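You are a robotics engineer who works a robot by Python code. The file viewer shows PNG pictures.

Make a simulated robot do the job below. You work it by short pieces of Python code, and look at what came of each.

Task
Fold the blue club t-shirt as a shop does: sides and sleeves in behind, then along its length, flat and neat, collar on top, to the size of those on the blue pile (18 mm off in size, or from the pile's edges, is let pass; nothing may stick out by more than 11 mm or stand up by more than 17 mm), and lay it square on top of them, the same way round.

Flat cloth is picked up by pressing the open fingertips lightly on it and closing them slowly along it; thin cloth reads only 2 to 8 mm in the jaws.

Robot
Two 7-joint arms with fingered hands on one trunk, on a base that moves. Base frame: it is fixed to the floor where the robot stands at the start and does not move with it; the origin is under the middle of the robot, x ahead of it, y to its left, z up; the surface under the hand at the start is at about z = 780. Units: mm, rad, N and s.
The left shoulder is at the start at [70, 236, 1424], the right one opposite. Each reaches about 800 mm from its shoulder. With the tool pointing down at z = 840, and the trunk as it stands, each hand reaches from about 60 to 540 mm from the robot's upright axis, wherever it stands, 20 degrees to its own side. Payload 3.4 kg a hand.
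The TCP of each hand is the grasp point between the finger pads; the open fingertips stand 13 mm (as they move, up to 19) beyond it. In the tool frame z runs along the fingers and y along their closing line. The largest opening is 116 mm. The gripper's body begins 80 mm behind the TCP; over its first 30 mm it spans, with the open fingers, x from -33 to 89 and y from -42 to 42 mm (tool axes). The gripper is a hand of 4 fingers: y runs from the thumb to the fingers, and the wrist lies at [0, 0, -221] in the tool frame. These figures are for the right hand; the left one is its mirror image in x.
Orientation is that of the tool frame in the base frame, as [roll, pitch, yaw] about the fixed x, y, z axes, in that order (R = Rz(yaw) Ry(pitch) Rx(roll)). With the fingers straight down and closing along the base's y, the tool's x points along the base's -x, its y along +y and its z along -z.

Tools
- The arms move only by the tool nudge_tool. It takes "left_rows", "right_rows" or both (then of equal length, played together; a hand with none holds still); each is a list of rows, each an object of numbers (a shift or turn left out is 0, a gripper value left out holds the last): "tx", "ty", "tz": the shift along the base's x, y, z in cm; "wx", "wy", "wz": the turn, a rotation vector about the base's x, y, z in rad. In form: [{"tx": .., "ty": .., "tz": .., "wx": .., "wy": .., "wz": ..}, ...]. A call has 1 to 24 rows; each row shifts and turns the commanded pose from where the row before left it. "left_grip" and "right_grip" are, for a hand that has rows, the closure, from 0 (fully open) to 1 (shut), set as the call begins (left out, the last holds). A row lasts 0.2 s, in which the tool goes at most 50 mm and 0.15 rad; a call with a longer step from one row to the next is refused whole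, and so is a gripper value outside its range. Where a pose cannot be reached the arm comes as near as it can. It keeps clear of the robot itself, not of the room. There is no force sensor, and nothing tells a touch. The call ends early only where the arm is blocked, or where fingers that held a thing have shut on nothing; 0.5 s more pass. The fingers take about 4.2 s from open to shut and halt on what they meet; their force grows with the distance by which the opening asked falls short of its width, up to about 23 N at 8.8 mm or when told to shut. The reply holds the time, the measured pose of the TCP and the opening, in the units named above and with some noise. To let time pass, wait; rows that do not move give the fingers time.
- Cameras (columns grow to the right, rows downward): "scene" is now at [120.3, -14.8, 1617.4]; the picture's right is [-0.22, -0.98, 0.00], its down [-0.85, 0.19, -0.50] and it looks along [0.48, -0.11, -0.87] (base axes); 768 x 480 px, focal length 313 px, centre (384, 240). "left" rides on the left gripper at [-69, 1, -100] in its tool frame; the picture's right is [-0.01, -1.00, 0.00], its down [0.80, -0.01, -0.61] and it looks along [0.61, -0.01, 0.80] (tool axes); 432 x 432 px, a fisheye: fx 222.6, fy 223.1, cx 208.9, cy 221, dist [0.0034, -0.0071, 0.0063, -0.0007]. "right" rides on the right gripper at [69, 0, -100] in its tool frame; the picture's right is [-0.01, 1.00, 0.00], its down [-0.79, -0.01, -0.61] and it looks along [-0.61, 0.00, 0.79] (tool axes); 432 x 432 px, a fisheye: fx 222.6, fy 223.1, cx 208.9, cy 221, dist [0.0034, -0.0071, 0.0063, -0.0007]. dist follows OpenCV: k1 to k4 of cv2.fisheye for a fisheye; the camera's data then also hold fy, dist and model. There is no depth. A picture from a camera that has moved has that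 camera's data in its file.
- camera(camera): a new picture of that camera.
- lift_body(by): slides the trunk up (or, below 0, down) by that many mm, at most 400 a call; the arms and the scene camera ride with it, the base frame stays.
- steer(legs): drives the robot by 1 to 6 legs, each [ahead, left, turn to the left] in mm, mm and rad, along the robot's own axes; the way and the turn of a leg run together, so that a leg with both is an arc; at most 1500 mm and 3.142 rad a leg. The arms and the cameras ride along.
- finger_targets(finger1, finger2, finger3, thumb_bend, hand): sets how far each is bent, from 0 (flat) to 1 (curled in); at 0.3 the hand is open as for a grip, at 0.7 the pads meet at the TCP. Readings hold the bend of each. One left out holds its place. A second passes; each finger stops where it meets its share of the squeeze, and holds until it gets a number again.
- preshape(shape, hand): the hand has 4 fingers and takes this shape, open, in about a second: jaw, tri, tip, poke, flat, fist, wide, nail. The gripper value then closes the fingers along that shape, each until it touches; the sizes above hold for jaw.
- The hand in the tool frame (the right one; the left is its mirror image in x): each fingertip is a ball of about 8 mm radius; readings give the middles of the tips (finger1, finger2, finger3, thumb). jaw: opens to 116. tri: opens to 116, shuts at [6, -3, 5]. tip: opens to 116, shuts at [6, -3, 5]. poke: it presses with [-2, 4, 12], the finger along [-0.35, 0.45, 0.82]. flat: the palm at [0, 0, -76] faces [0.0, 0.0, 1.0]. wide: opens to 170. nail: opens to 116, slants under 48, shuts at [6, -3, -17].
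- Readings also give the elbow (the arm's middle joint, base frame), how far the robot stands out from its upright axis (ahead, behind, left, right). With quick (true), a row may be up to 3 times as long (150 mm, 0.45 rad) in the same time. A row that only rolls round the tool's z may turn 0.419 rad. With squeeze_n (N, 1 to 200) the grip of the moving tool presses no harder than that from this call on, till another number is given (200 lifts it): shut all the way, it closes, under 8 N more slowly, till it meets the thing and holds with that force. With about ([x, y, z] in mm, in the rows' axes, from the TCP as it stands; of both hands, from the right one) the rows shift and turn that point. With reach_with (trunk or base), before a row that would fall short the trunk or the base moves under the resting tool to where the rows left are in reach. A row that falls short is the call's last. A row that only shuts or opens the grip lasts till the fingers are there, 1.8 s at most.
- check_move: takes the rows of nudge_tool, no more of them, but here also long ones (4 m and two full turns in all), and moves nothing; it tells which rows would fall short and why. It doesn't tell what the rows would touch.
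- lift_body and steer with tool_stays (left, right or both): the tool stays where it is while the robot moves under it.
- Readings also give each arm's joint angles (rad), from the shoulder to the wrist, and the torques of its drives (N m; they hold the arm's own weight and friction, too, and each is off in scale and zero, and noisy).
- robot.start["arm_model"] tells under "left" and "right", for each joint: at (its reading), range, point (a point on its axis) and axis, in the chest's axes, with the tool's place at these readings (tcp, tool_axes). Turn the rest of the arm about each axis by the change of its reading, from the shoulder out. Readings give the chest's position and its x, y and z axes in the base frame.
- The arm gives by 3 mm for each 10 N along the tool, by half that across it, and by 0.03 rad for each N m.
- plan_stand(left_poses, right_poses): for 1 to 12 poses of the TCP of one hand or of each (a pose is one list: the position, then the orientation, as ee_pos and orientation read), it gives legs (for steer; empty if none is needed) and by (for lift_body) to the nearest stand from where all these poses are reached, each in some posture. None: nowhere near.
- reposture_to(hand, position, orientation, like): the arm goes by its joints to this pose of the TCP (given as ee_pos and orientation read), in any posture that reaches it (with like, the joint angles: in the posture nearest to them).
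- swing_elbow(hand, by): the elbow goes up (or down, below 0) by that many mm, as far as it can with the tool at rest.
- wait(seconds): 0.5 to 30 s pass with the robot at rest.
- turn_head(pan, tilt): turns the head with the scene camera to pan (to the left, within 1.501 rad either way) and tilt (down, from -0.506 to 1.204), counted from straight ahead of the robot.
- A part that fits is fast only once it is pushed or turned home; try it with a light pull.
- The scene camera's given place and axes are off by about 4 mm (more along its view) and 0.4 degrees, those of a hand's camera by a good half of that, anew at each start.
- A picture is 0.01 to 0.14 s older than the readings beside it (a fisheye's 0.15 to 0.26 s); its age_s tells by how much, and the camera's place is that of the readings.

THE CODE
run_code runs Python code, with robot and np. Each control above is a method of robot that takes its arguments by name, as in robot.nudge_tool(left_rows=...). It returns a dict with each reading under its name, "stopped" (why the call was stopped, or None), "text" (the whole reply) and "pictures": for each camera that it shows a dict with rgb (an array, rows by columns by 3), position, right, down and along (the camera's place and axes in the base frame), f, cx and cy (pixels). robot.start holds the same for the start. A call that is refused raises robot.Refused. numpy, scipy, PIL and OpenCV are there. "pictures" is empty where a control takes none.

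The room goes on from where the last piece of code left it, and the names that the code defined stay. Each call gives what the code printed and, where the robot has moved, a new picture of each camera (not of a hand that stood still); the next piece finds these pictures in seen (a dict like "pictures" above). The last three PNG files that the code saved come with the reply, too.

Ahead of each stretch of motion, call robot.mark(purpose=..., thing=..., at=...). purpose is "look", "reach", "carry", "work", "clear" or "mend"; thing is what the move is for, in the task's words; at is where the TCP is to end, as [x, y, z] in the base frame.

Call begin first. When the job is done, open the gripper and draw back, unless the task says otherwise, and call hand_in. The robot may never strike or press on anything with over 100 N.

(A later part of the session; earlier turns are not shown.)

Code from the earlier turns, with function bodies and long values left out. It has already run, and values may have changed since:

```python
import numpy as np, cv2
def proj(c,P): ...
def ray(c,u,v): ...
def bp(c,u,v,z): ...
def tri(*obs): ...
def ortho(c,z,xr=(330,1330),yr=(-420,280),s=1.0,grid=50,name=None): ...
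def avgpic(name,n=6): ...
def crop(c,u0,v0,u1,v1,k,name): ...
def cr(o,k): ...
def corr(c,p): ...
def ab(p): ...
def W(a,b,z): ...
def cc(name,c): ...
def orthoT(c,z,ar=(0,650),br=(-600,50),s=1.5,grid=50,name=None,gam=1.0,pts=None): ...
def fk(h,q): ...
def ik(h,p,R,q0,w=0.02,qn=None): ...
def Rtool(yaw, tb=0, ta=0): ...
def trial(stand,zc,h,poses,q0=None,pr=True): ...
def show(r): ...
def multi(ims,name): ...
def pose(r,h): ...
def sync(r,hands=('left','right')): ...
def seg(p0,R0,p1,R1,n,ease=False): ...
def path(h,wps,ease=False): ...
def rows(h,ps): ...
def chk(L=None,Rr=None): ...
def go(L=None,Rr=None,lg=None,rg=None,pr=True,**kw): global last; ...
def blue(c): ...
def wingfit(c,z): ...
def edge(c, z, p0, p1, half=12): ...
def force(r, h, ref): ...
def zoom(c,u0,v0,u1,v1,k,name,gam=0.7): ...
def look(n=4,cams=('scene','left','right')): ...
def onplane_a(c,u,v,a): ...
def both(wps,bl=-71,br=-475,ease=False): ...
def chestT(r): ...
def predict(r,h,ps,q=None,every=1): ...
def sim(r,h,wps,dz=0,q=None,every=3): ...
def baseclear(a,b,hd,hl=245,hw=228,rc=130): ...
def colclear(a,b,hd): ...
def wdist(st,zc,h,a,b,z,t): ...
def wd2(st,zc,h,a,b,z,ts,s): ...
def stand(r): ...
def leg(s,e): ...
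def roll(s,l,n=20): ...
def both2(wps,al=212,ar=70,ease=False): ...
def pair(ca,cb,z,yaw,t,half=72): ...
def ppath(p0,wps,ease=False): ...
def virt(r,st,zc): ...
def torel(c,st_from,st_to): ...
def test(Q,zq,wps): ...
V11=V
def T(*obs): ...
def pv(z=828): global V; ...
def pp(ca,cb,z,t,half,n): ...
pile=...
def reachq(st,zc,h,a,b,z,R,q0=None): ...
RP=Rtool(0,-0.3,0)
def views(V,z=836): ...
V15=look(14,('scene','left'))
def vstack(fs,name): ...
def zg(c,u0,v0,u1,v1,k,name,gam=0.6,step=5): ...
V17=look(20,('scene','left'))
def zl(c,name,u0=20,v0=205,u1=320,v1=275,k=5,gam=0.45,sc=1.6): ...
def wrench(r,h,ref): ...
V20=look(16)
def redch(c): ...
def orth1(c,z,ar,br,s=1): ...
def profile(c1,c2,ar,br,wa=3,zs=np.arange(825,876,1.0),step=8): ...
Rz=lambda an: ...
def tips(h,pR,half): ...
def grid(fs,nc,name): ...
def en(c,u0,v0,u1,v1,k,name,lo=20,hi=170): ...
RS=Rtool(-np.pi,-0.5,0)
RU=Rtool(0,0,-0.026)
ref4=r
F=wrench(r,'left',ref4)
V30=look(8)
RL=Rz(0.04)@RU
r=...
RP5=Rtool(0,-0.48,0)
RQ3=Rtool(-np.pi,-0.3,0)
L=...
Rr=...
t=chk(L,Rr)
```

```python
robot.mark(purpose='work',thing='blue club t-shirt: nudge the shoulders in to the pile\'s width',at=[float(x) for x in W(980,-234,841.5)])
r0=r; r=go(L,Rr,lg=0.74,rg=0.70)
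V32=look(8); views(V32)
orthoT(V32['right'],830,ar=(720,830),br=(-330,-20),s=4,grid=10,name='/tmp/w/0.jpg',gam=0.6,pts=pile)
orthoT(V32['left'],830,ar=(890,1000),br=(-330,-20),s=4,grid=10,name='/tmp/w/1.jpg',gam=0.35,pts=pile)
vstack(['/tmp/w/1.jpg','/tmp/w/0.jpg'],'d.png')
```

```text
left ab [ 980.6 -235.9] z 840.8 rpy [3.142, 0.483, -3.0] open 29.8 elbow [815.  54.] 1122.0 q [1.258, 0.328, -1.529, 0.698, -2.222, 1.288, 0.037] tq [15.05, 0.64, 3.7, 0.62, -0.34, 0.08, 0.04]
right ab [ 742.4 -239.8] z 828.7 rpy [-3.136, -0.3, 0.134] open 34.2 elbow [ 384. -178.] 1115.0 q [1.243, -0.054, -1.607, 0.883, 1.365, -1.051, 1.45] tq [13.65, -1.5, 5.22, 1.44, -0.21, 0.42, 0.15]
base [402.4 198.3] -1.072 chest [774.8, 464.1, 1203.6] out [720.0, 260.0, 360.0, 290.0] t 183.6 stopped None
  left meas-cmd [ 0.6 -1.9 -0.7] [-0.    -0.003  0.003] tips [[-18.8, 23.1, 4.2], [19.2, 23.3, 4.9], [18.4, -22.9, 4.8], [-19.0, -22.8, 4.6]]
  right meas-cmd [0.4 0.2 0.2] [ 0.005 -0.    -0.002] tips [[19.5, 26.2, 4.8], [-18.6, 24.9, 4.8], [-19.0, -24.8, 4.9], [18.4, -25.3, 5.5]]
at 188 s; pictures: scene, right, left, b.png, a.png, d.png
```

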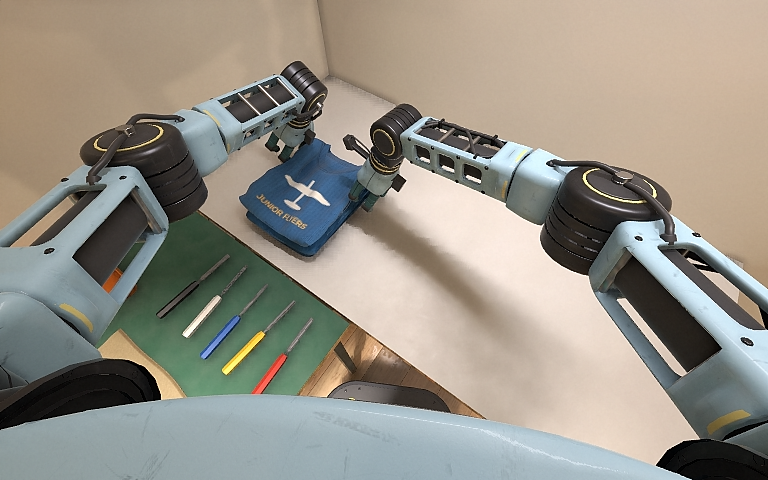

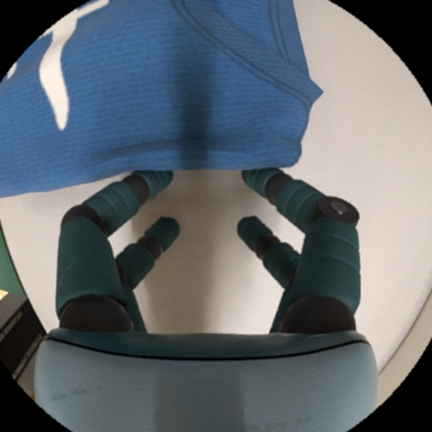

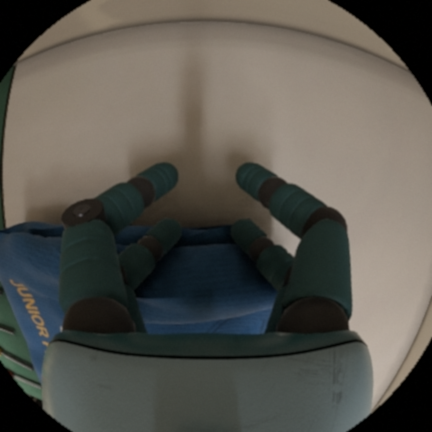

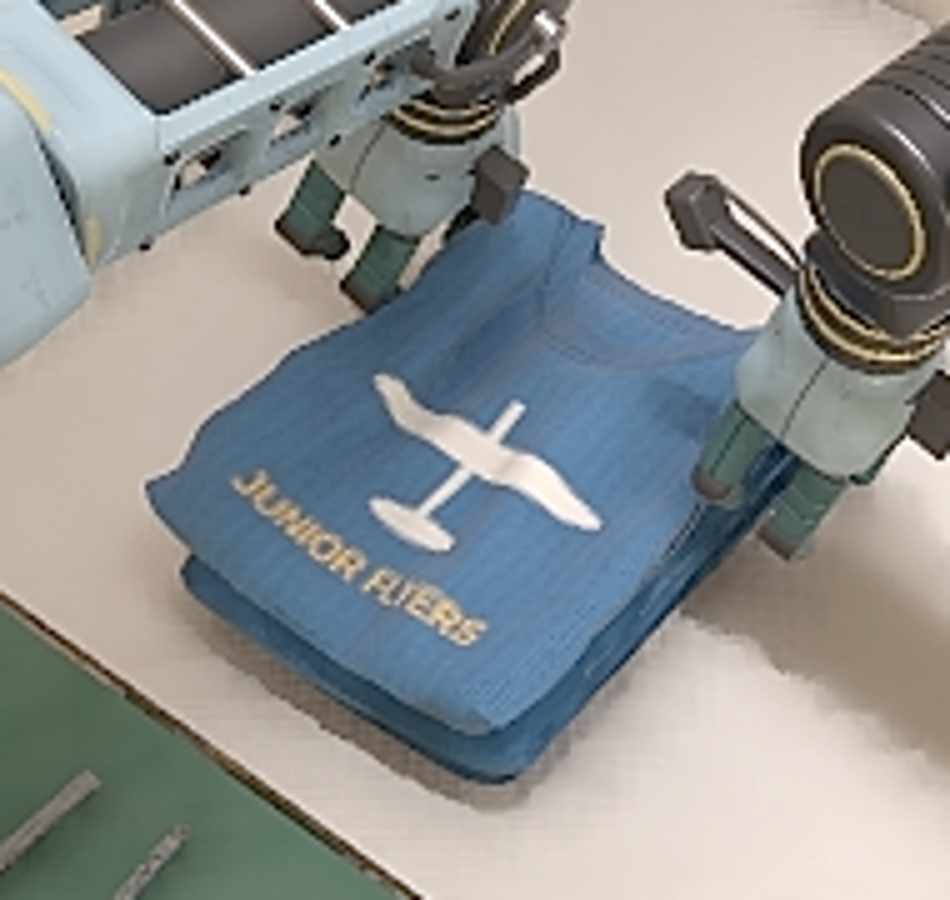

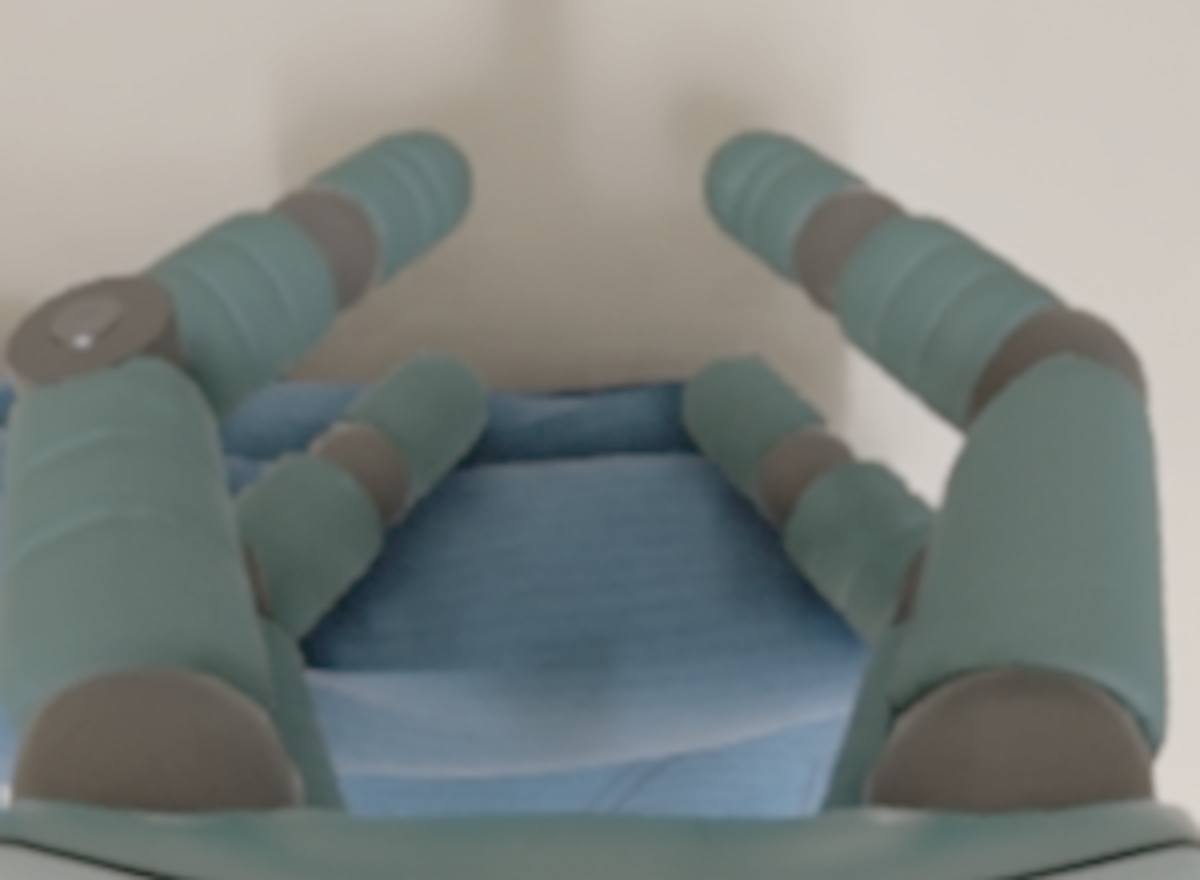

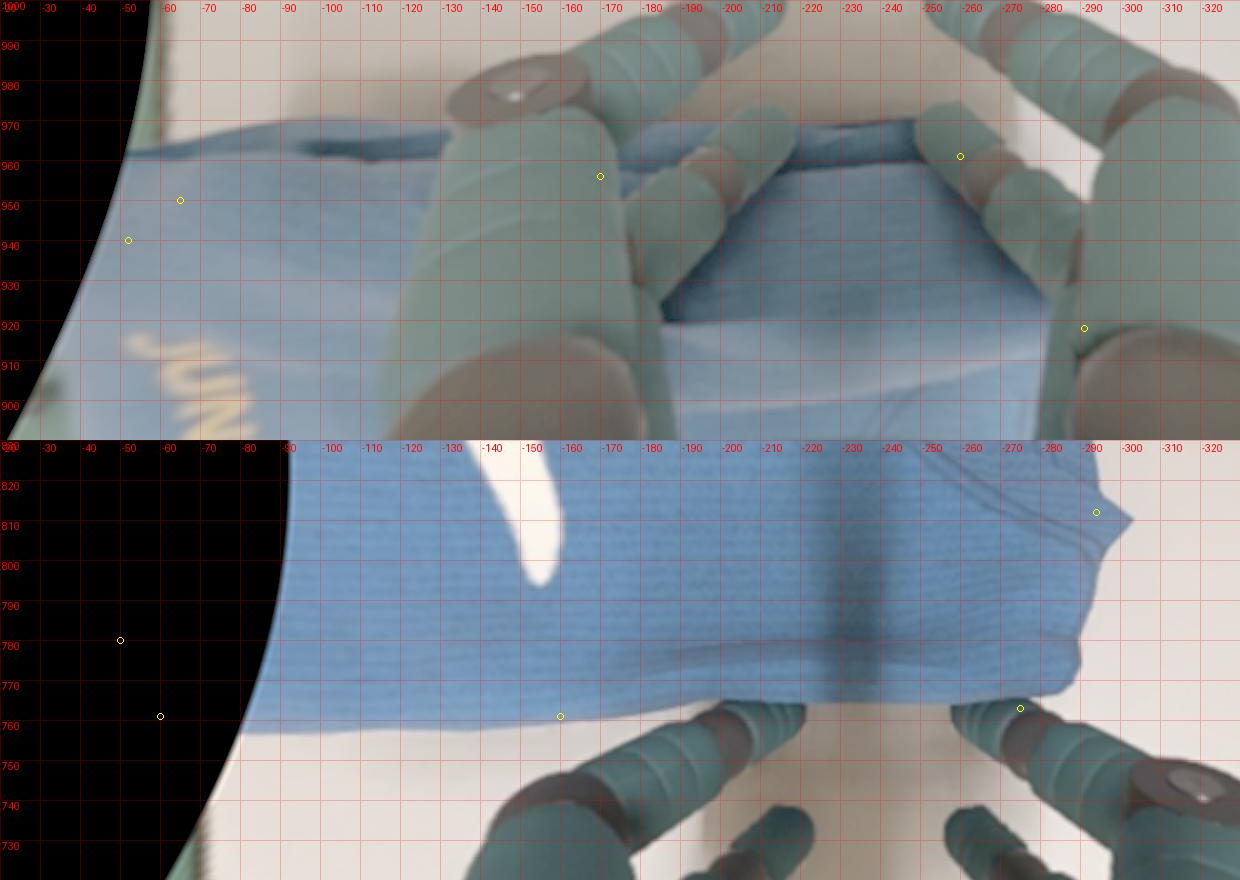

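```python
robot.mark(purpose='clear',thing='blue club t-shirt',at=[float(x) for x in W(935,-175,935)])
L=path('left',[(998,-234,842,RP5,2),(1000,-228,880,RP5,2),(975,-200,920,Rtool(0,-0.39,0),2),(935,-175,935,RP,3)])
Rr=path('right',[(724,-240,829,RQ3,2),(708,-236,870,RQ3,2),(685,-215,925,Rtool(-np.pi,-0.4,0),2),(665,-190,965,RS,3)])
t=chk(L,Rr)
if 'every row is in reach' in t:
    r=go(L,Rr)
    V33=look(20); views(V33)
    for i,k in enumerate(['scene','right','left']): orthoT(V33[k],836,ar=(730,1000),br=(-330,-20),s=2,grid=20,name='/tmp/w/%d.jpg'%i,gam=0.45 if k=='left' else 0.65,pts=pile)
    multi(['/tmp/w/%d.jpg'%i for i in range(3)],'d.png')
    print('wing  s-r',profile(V33['scene'],V33['right'],(790,940),(-182,-138),step=6))
    print('wing  s-l',profile(V33['scene'],V33['left'],(790,945),(-182,-138),step=6))
```

```text
every row is in reach
left fingertips at the last pose, as now bent (base frame): [[1370.0, 193.0, 937.0], [1334.0, 188.0, 925.0], [1340.0, 143.0, 924.0], [1376.0, 148.0, 936.0]]
right fingertips at the last pose, as now bent (base frame): [[1110.0, 94.0, 970.0], [1077.0, 90.0, 952.0], [1070.0, 140.0, 952.0], [1102.0, 145.0, 969.0]]
left ab [ 935.6 -176.6] z 934.3 rpy [3.138, 0.302, -3.005] open 29.8 elbow [885. 130.] 1159.0 q [1.354, 0.716, -1.415, 1.368, -2.033, 1.595, 0.15] tq [13.37, 0.36, 6.38, 0.94, -0.22, 0.11, 0.05]
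right ab [ 665.9 -190.1] z 965.6 rpy [-3.142, -0.501, 0.136] open 34.9 elbow [ 257. -243.] 1166.0 q [1.422, 0.475, -1.541, 1.834, 1.279, -1.086, 1.89] tq [12.41, -0.28, 7.5, 0.94, -0.24, 0.42, 0.13]
base [402.4 198.3] -1.072 chest [774.8, 464.2, 1202.9] out [650.0, 260.0, 460.0, 390.0] t 190.4 stopped None
  left meas-cmd [ 0.6 -1.6 -0.7] [ 0.003 -0.002 -0.   ] tips [[-18.8, 23.1, 4.2], [19.2, 23.3, 4.9], [18.4, -22.9, 4.8], [-19.0, -22.8, 4.6]]
  right meas-cmd [ 0.9 -0.1  0.6] [-0.    -0.001 -0.002] tips [[19.5, 26.2, 4.8], [-18.6, 24.9, 4.8], [-19.0, -24.8, 4.9], [18.6, -25.9, 5.4]]
wing  s-r [(793, 836, 0.99), (799, 837, 1.0), (805, 837, 1.0), (811, 839, 0.99), (817, 843, 0.99), (823, 846, 0.99), (829, 847, 0.99), (835, 846, 0.98), (841, 844, 0.97), (847, 841, 0.98), (853, 840, 0.98), (859, 840, 0.97), (865, 840, 0.99), (871, 841, 0.99), (877, 841, 1.0), (883, 841, 1.0), (889, 840, 0.98), (895, 838, 0.98), (901, 836, 0.99), (907, 836, 1.0), (913, 841, 0.99), (919, 845, 0.99), (925, 846, 0.99), (931, 846, 0.97)]
wing  s-l [(793, 840, 0.99), (799, 840, 0.99), (805, 840, 0.99), (811, 843, 0.99), (817, 847, 0.99), (823, 849, 0.99), (829, 850, 0.99), (835, 848, 0.98), (841, 846, 0.98), (847, 844, 0.98), (853, 842, 0.94), (859, 843, 0.75), (865, 844, 0.9), (871, 844, 0.98), (877, 844, 0.96), (883, 844, 0.93), (889, 842, 0.94), (895, 840, 0.98), (901, 839, 0.99), (907, 840, 0.98), (913, 846, 0.98), (919, 849, 0.99), (925, 850, 0.98), (931, 860, 0.05), (937, 866, 0.84)]
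at 190 s; pictures: scene, right, left, b.png, a.png, d.png
```

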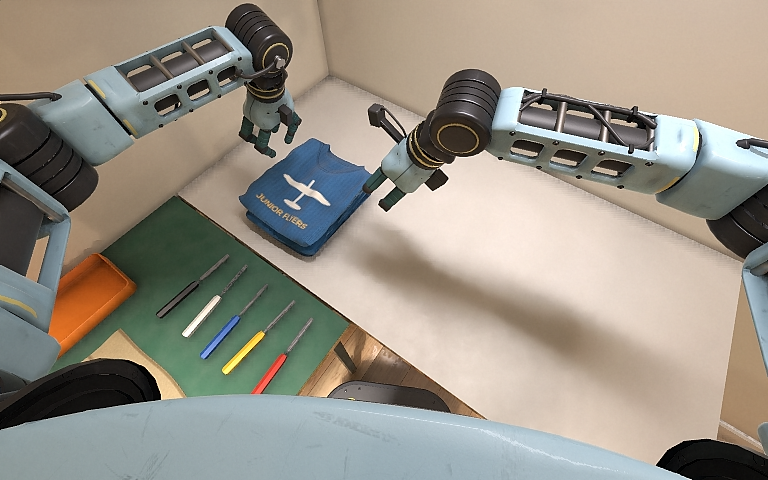

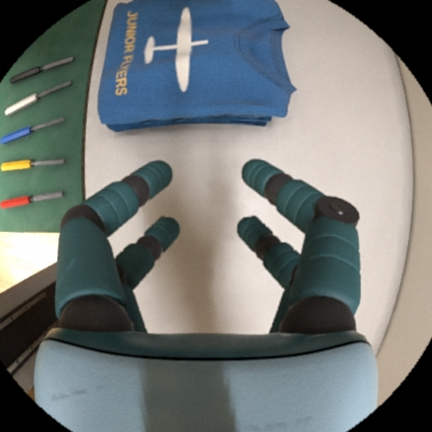

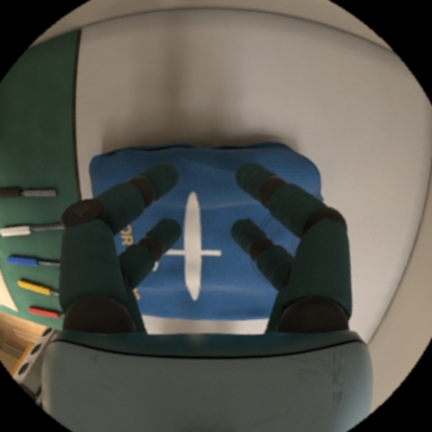

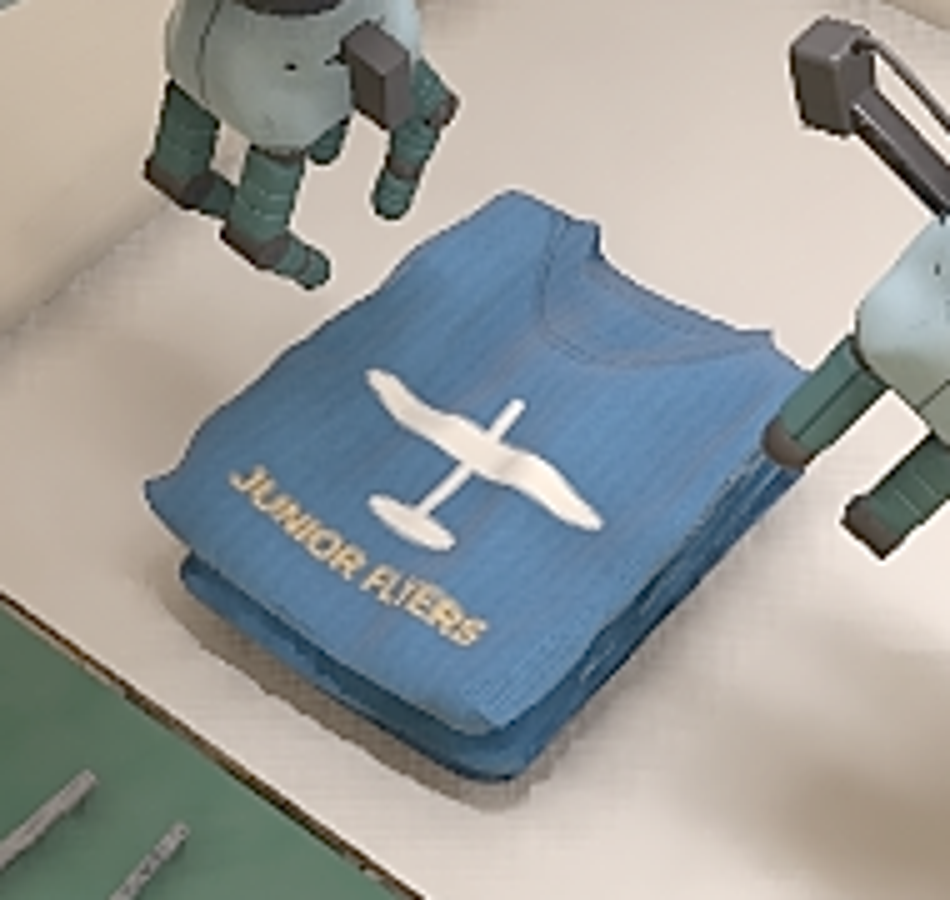

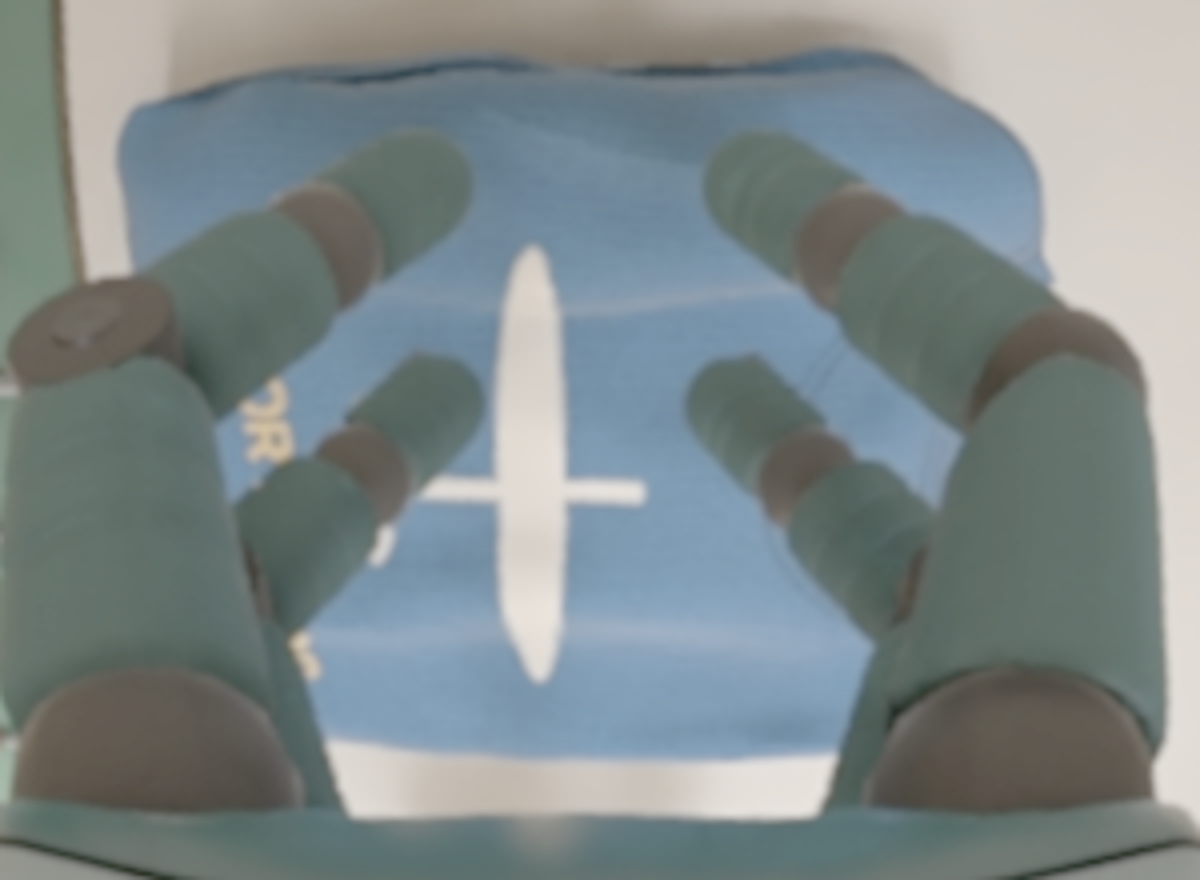

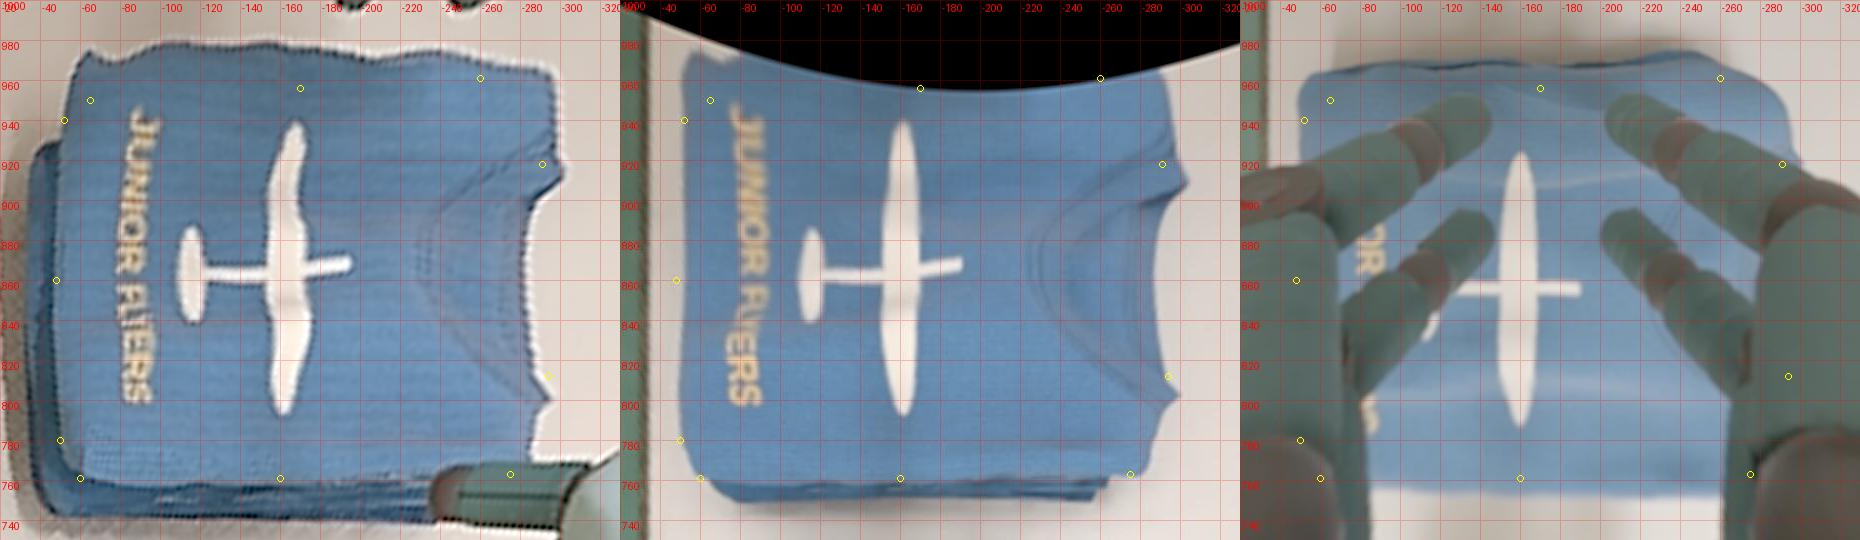

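```python
V33=look(30)
zg(V33['scene'],300,130,380,200,14,'a.png',step=5,gam=0.6)
zg(V33['right'],235,0,305,135,10,'/tmp/w/0.jpg',step=5,gam=0.6)
zg(V33['right'],90,0,160,135,10,'/tmp/w/1.jpg',step=5,gam=0.6)
multi(['/tmp/w/1.jpg','/tmp/w/0.jpg'],'b.png')
zg(V33['left'],270,135,335,215,12,'/tmp/w/0.jpg',step=5,gam=0.4)
zg(V33['left'],75,135,140,215,12,'/tmp/w/1.jpg',step=5,gam=0.4)
multi(['/tmp/w/1.jpg','/tmp/w/0.jpg'],'c.png')
for k in V33: print(k,np.r_[ab(V33[k]['position']),V33[k]['position'][2]].round(1))
```

```text
scene [ 466.1   98.3 1396.1]
left [ 972.4 -175.5 1051. ]
right [ 678.5 -191.5 1086.9]
at 190 s; pictures: a.png, b.png, c.png
```

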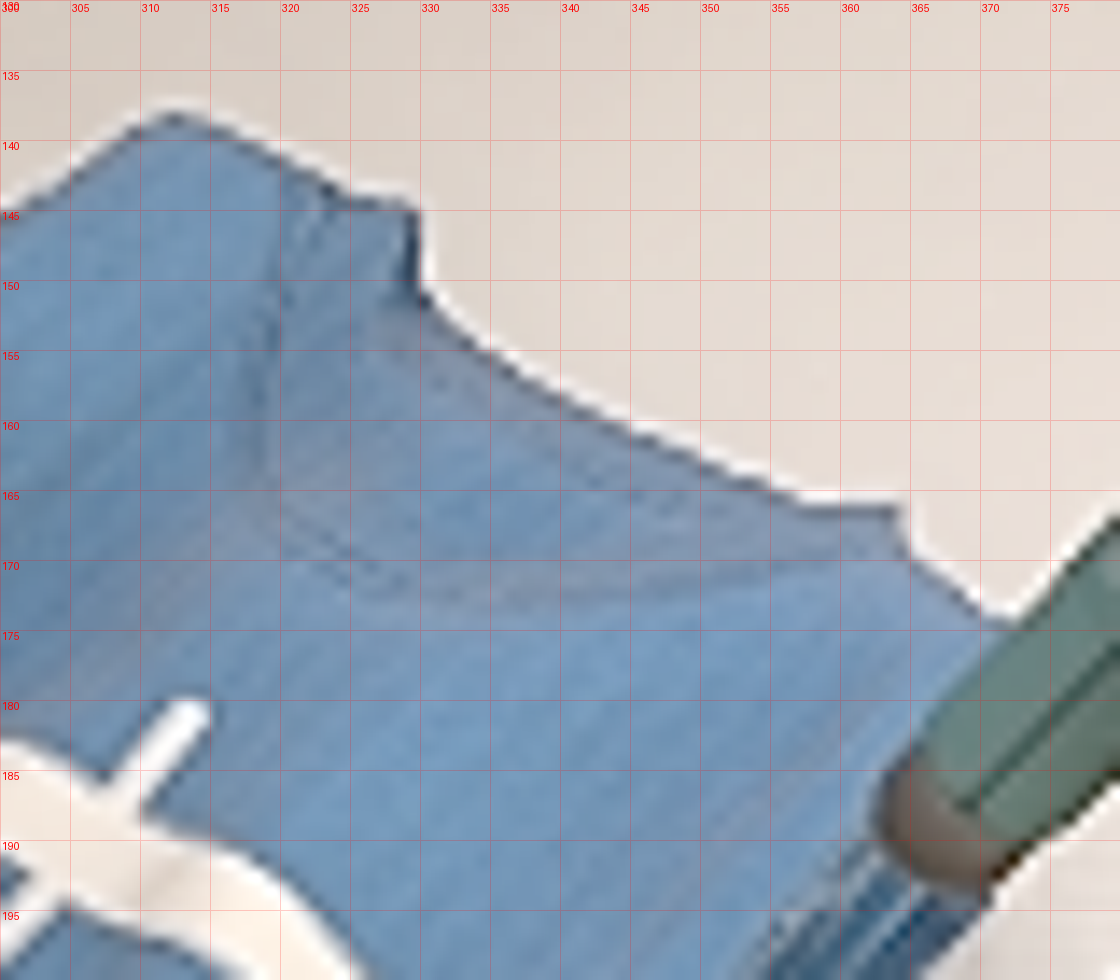

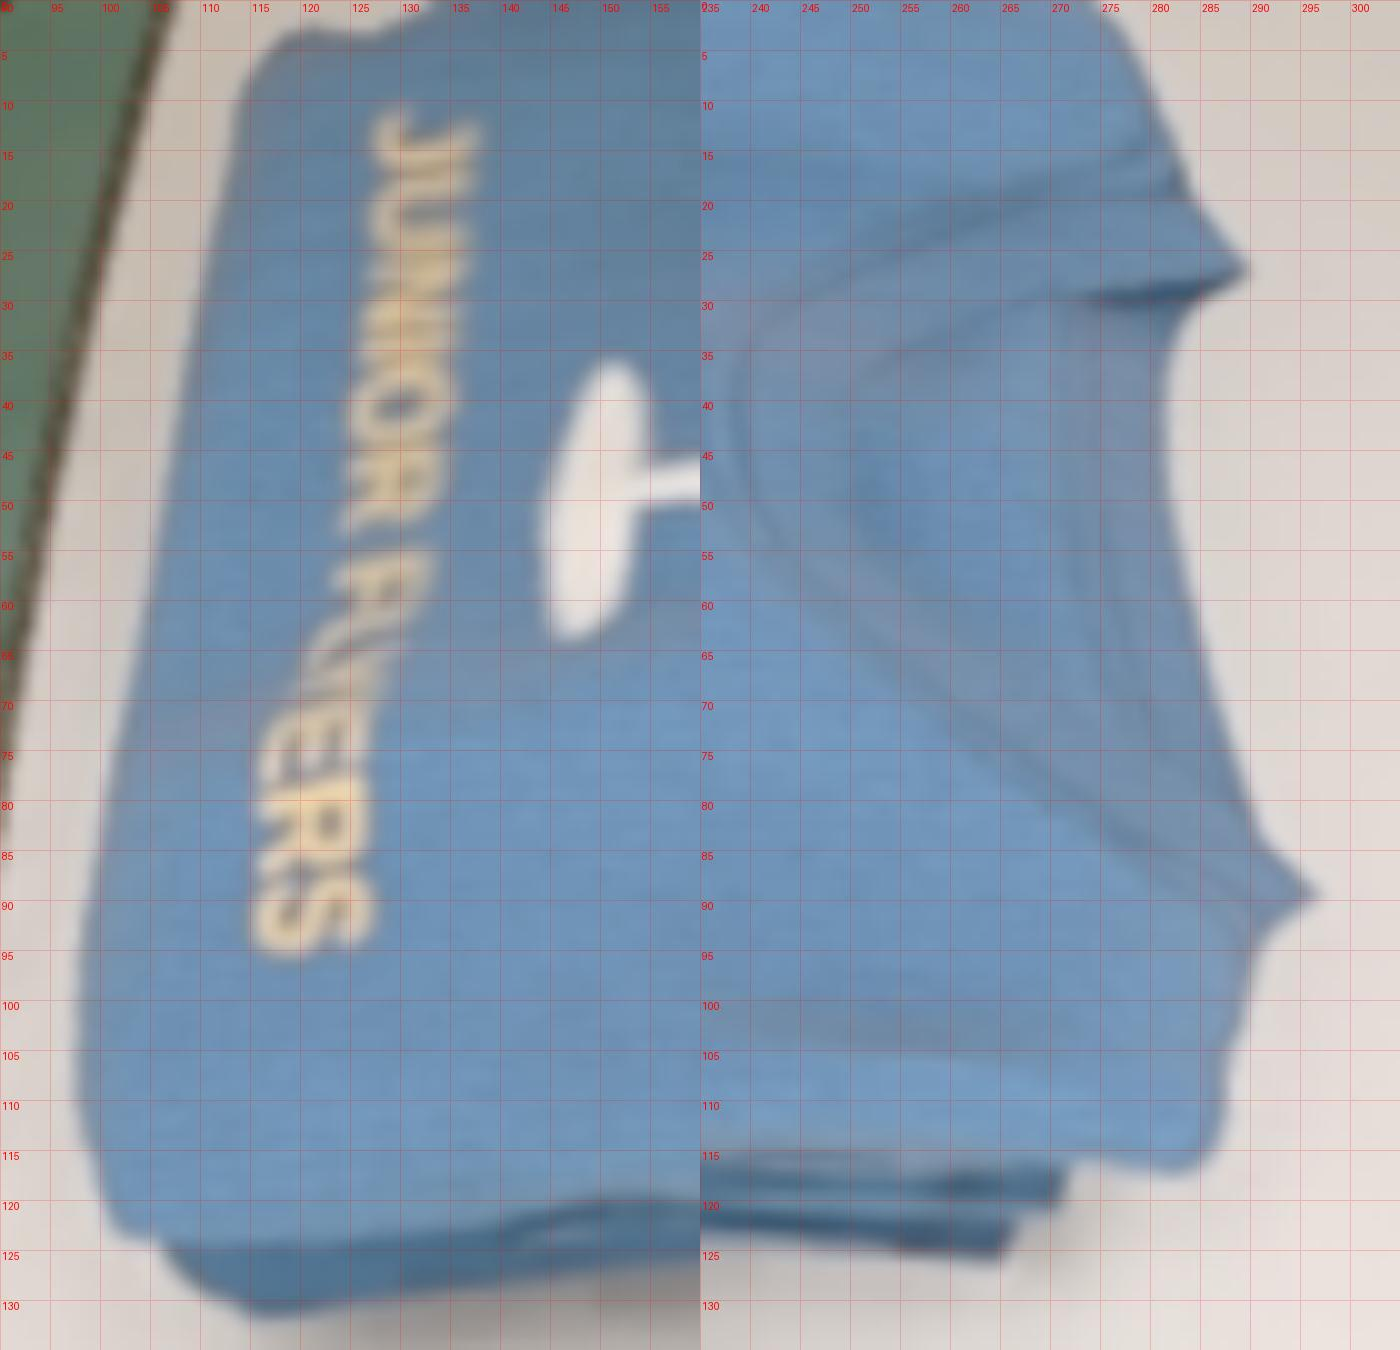

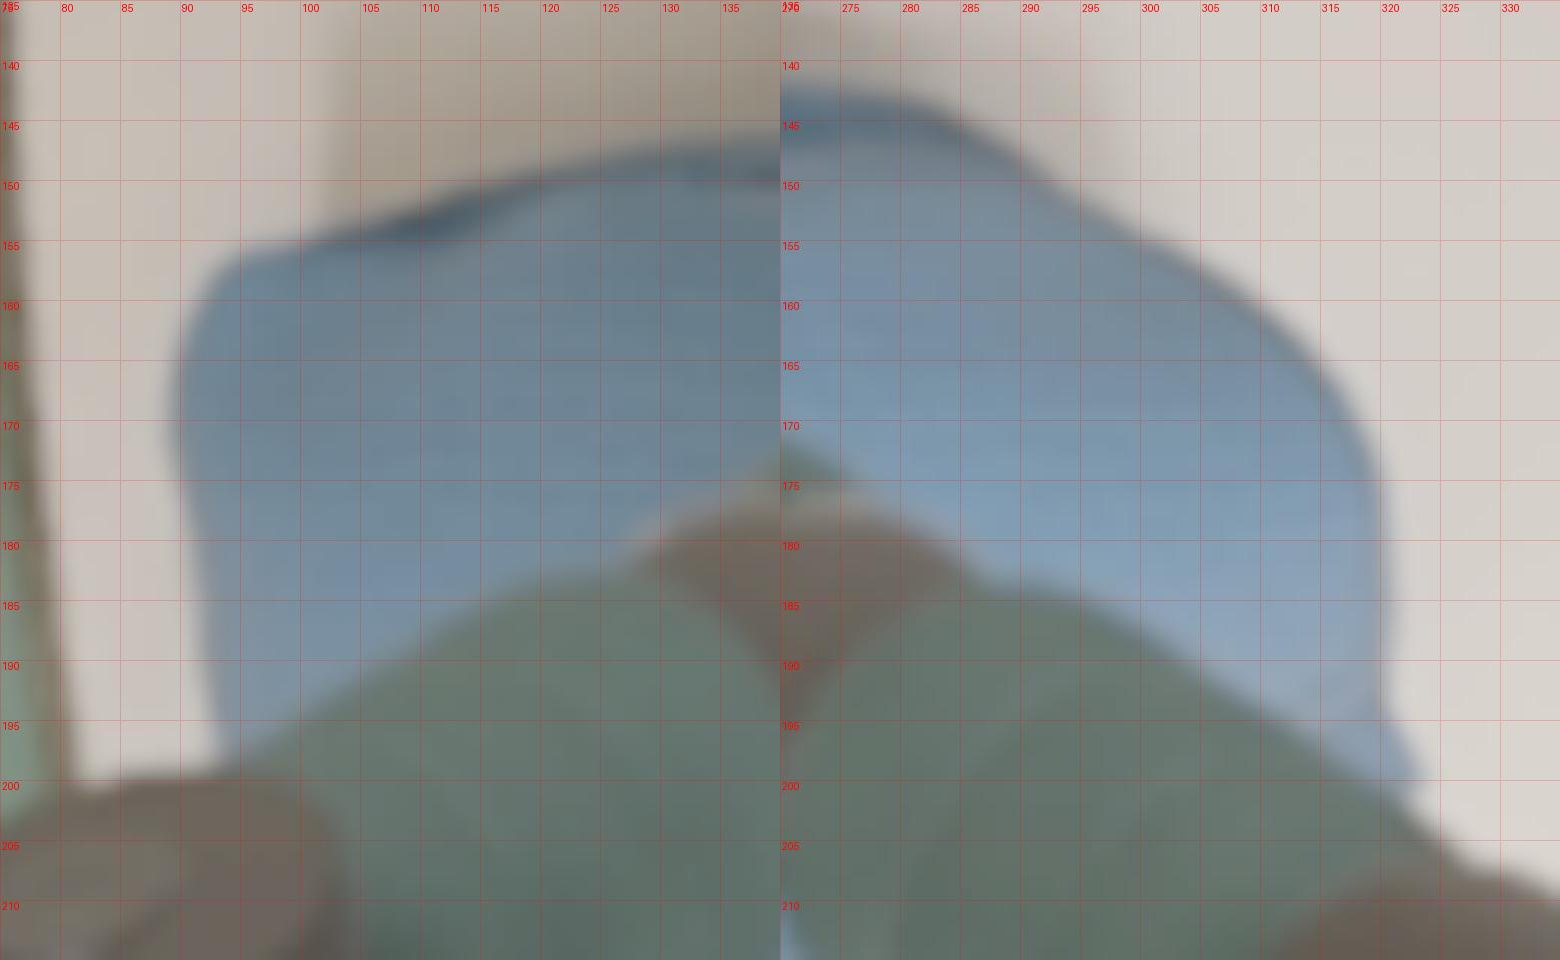

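```python
Sx,Rx,Lx=V33['scene'],V33['right'],V33['left']
print('far tip',T((Sx,330,144.5),(Rx,290.3,27),(Lx,324,200)),T((Sx,330,144.5),(Rx,290.3,27)))
print('near tip',T((Sx,364.5,166),(Rx,297.3,89.5)))
print('far seam end',T((Sx,323.2,142.8),(Rx,283.3,18.5),(Lx,320.3,193)))
def B(c,u,v,z): return np.r_[ab(bp(c,u,v,z))].round(1)
print('fold edge (right cam, z 832)',[B(Rx,u,v,832) for u,v in [(102,123),(97.5,108),(98.3,90),(104,62),(109,32),(114,9),(118,3)]])
print('fold edge (left cam, z 832)',[B(Lx,u,v,832) for u,v in [(95,156),(89,168),(93,197)]])
print('shoulder near',B(Rx,286,115,834),B(Rx,290,97,836),'back neck',B(Rx,281.3,42,832),B(Rx,284,62,834))
print('pile top corner',B(Rx,270.8,121,808),B(Rx,272.3,117,816),'lower',B(Rx,265,126,786),B(Rx,266.8,122.3,795))
print('pile top fold corner',B(Rx,106,124.5,810),B(Rx,114,131,800))
# the pile's fold edge as the scene camera sees it, then and now
def edge_b(c,z,alist,b0=-25,b1=-75,thr=12):
    o=[]
    for a in alist:
        bs=np.arange(b0,b1,-0.25); P=np.array([W(a,b,z) for b in bs]); uv=(proj(c,P)-0.5).astype(np.float32)
        x=cv2.remap(c['rgb'].astype(np.float32),uv[None,:,0],uv[None,:,1],cv2.INTER_LINEAR)[0]
        d=x[:,2]-x[:,0]; i=np.argmax(d>thr); o.append(round(bs[i],1))
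    return o
al=[780,800,830,860,890,920,940]
for n,Vx in [('V11',V11),('V15',V15),('V17',V17),('V20',V20),('V33',V33)]: print(n,edge_b(Vx['scene'],805,al))
for i,Vx in enumerate([V11,V33]): orthoT(Vx['scene'],810,ar=(740,990),br=(-100,-20),s=5,grid=10,name='/tmp/w/%d.jpg'%i,gam=0.5,pts=pile)
for i,k in enumerate(['left','right']): orthoT(V11[k],812,ar=(740,990),br=(-320,-240),s=5,grid=10,name='/tmp/w/%d.jpg'%(i+2),gam=0.5,pts=pile)
multi(['/tmp/w/%d.jpg'%i for i in range(4)],'a.png')
```

```text
far tip (array([ 916.6, -308.1,  828.3]), array([1.2, 0.9, 1.2])) (array([ 918.6, -309.9,  826.4]), array([0.8, 0.8]))
near tip (array([ 810.2, -308.2,  819.2]), array([0.4, 0.4]))
far seam end (array([ 926.4, -296.8,  836.5]), array([2. , 1.7, 0.9]))
fold edge (right cam, z 832) [array([764.3, -56.4]), array([786.5, -48. ]), array([813.2, -46.5]), array([857.7, -49.6]), array([914.5, -48.8]), array([966.6, -48.3]), array([980.2, -52.8])]
fold edge (left cam, z 832) [array([963.6, -55.2]), array([951.2, -46.4]), array([918.7, -47.6])]
shoulder near [ 766.1 -283.3] [ 790.2 -289.8] back neck [ 879.3 -289.1] [ 843.2 -287.9]
pile top corner [ 764.7 -271. ] [ 767.9 -271. ] lower [ 763.5 -268.5] [ 766.5 -268.9]
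pile top fold corner [768.5 -51.3] [760.4 -59.5]
V11 [np.float64(-43.5), np.float64(-42.8), np.float64(-41.8), np.float64(-41.8), np.float64(-44.2), np.float64(-47.8), np.float64(-50.8)]
V15 [np.float64(-42.0), np.float64(-40.5), np.float64(-40.2), np.float64(-40.0), np.float64(-42.2), np.float64(-44.2), np.float64(-46.5)]
V17 [np.float64(-40.5), np.float64(-40.0), np.float64(-39.5), np.float64(-39.8), np.float64(-42.2), np.float64(-45.5), np.float64(-49.0)]
V20 [np.float64(-44.8), np.float64(-43.5), np.float64(-42.5), np.float64(-42.5), np.float64(-43.5), np.float64(-45.5), np.float64(-48.5)]
V33 [np.float64(-45.2), np.float64(-43.8), np.float64(-42.2), np.float64(-40.5), np.float64(-41.0), np.float64(-42.5), np.float64(-43.8)]
at 190 s; pictures: a.png
```

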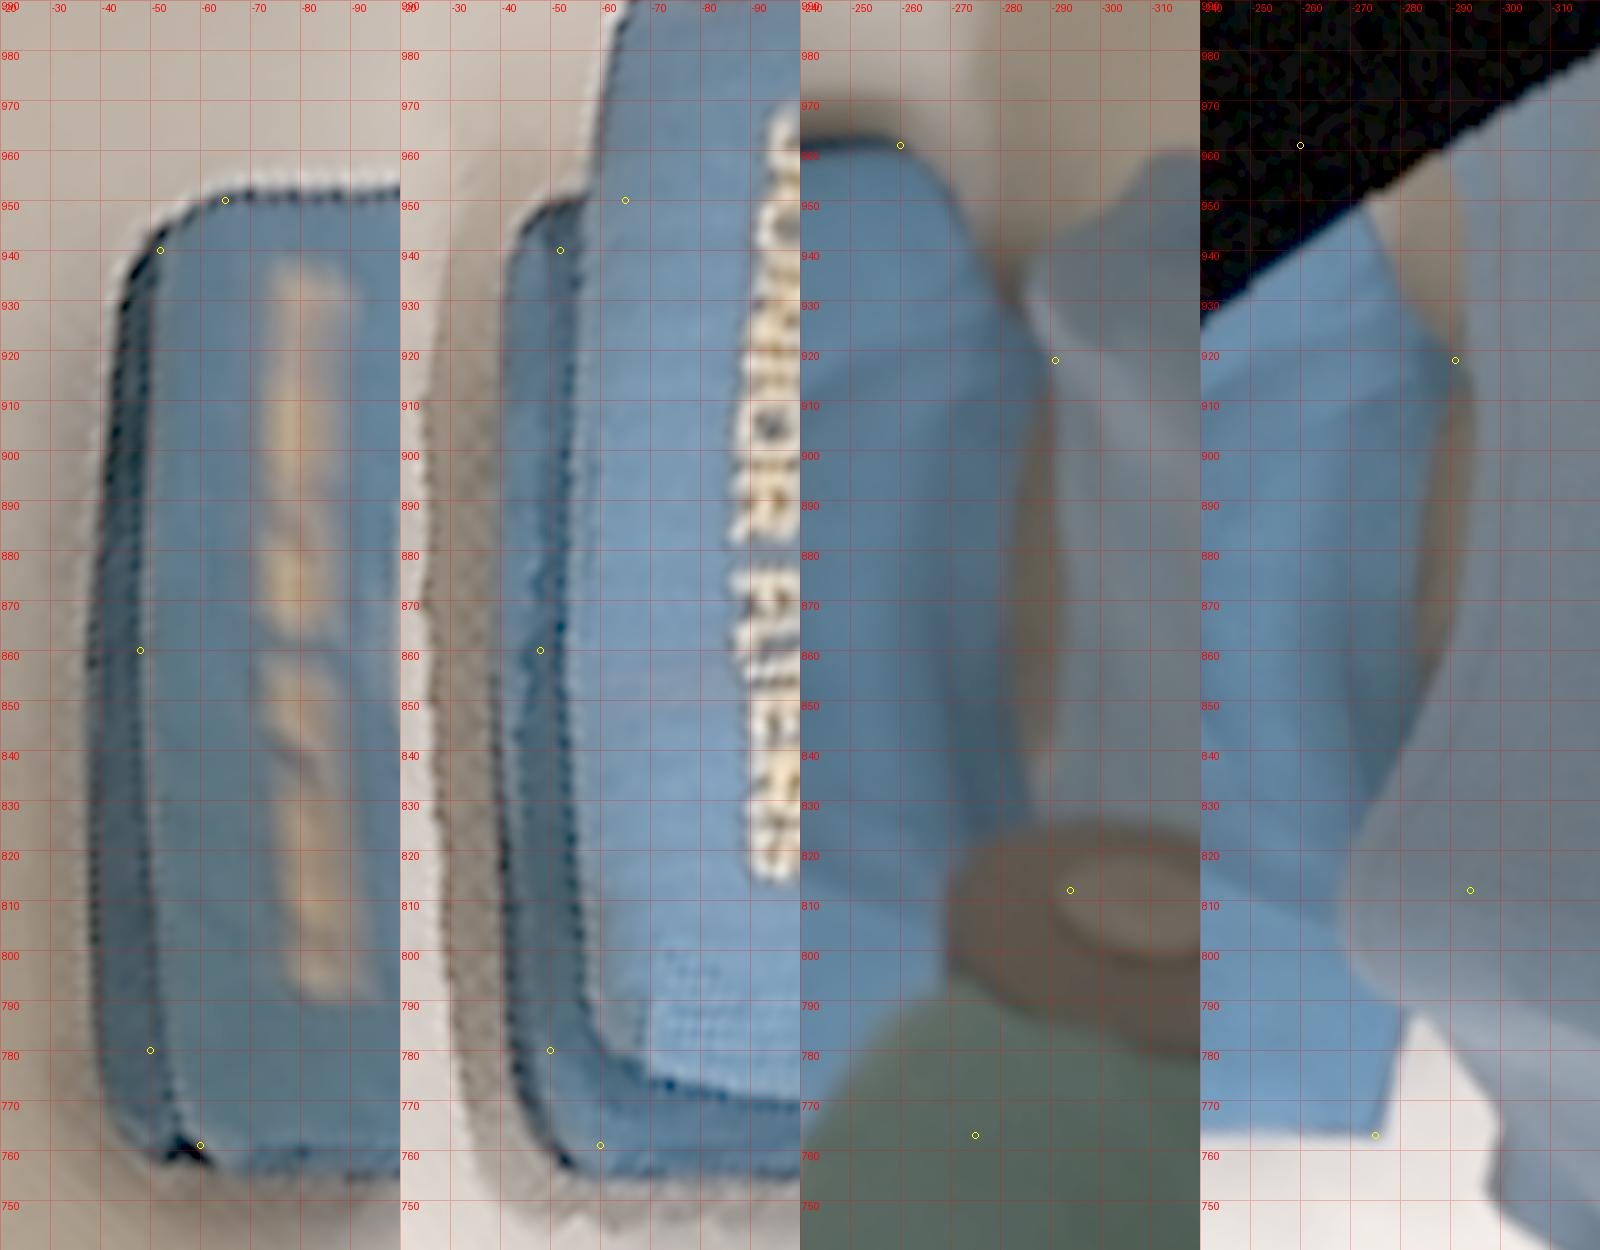

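```python
RU2=Rtool(0,0,-0.08)
robot.mark(purpose='work',thing='blue club t-shirt: even it with the pile lengthwise',at=[float(x) for x in W(872,-98,841)])
L=path('left',[(895,-135,900,Rtool(0,-0.12,-0.05),4),(875,-112,868,RU2,3),(874,-110,841,RU2,3)])
L2=seg(*L[-1],W(872,-97,841),RU2,5)
print(tips('left',L[-1],38))
t=chk(L+L2)
if 'every row is in reach' in t:
    r0=r; r=go(L,None,lg=0.48); ref5=r
    V34=look(4)
    r=go(L2,None); print(wrench(r,'left',ref5))
    V35=look(10); views(V35)
    for i,Vx in enumerate([V33,V34,V35]): orthoT(Vx['right'],834,ar=(730,1000),br=(-330,-20),s=2,grid=20,name='/tmp/w/%d.jpg'%i,gam=0.65,pts=pile)
    multi(['/tmp/w/%d.jpg'%i for i in range(3)],'d.png')
```

```text
[array([855. , -72.5, 833. ]), array([ 855. , -148.3,  839.1]), array([893. , -72.5, 833. ]), array([ 893. , -148.3,  839.1])]
every row is in reach
left fingertips at the last pose, as now bent (base frame): [[1296.0, 261.0, 835.0], [1258.0, 256.0, 835.0], [1265.0, 210.0, 837.0], [1302.0, 216.0, 837.0]]
left ab [ 874.  -111.2] z 841.4 rpy [-3.067, 0.0, -3.002] open 59.4 elbow [901. 205.] 1124.0 q [1.087, 0.958, -1.367, 1.641, -1.876, 1.321, 0.195] tq [8.76, 1.95, 5.45, 0.91, -0.04, -0.06, 0.11]
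right ab [ 665.5 -189.7] z 965.7 rpy [-3.142, -0.501, 0.136] open 34.9 elbow [ 257. -243.] 1166.0 q [1.422, 0.473, -1.543, 1.833, 1.281, -1.086, 1.887] tq [11.95, 0.05, 7.31, 0.64, -0.28, 0.5, 0.12]
base [402.4 198.3] -1.072 chest [774.1, 464.9, 1203.0] out [570.0, 260.0, 510.0, 390.0] t 192.8 stopped None
  left meas-cmd [ 0.  -1.2  0.4] [0.005 0.    0.002] tips [[-19.2, 37.6, 4.0], [19.3, 37.4, 3.7], [19.2, -37.9, 5.3], [-19.3, -38.2, 4.8]]
  right meas-cmd [0.5 0.3 0.7] [-0.    -0.001 -0.002] tips [[19.5, 26.2, 4.8], [-18.6, 24.9, 4.8], [-19.0, -24.8, 4.9], [18.6, -25.9, 5.4]]
left ab [871.3 -98.5] z 841.2 rpy [-3.067, 0.0, -3.002] open 59.7 elbow [904. 216.] 1126.0 q [1.073, 1.002, -1.367, 1.702, -1.881, 1.314, 0.213] tq [8.57, 2.54, 5.36, 0.98, 0.15, 0.27, 0.02]
right ab [ 665.7 -189.9] z 965.6 rpy [-3.142, -0.501, 0.136] open 34.9 elbow [ 257. -243.] 1166.0 q [1.422, 0.473, -1.541, 1.833, 1.281, -1.086, 1.887] tq [12.37, 0.11, 7.45, 0.79, -0.27, 0.46, 0.12]
base [402.4 198.2] -1.072 chest [774.3, 464.6, 1202.9] out [560.0, 260.0, 520.0, 390.0] t 199.3 stopped None
  left meas-cmd [-0.7 -1.5  0.2] [0.005 0.    0.002] tips [[-18.6, 38.3, 5.1], [19.1, 37.8, 6.0], [19.2, -37.9, 5.3], [-19.3, -38.2, 4.8]]
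  right meas-cmd [0.7 0.1 0.6] [-0.    -0.001 -0.002] tips [[19.5, 26.2, 4.8], [-18.6, 24.9, 4.8], [-19.0, -24.8, 4.9], [18.6, -25.9, 5.4]]
[ 0.1 -2.  -1.3]
at 200 s; pictures: scene, left, b.png, a.png, d.png
```

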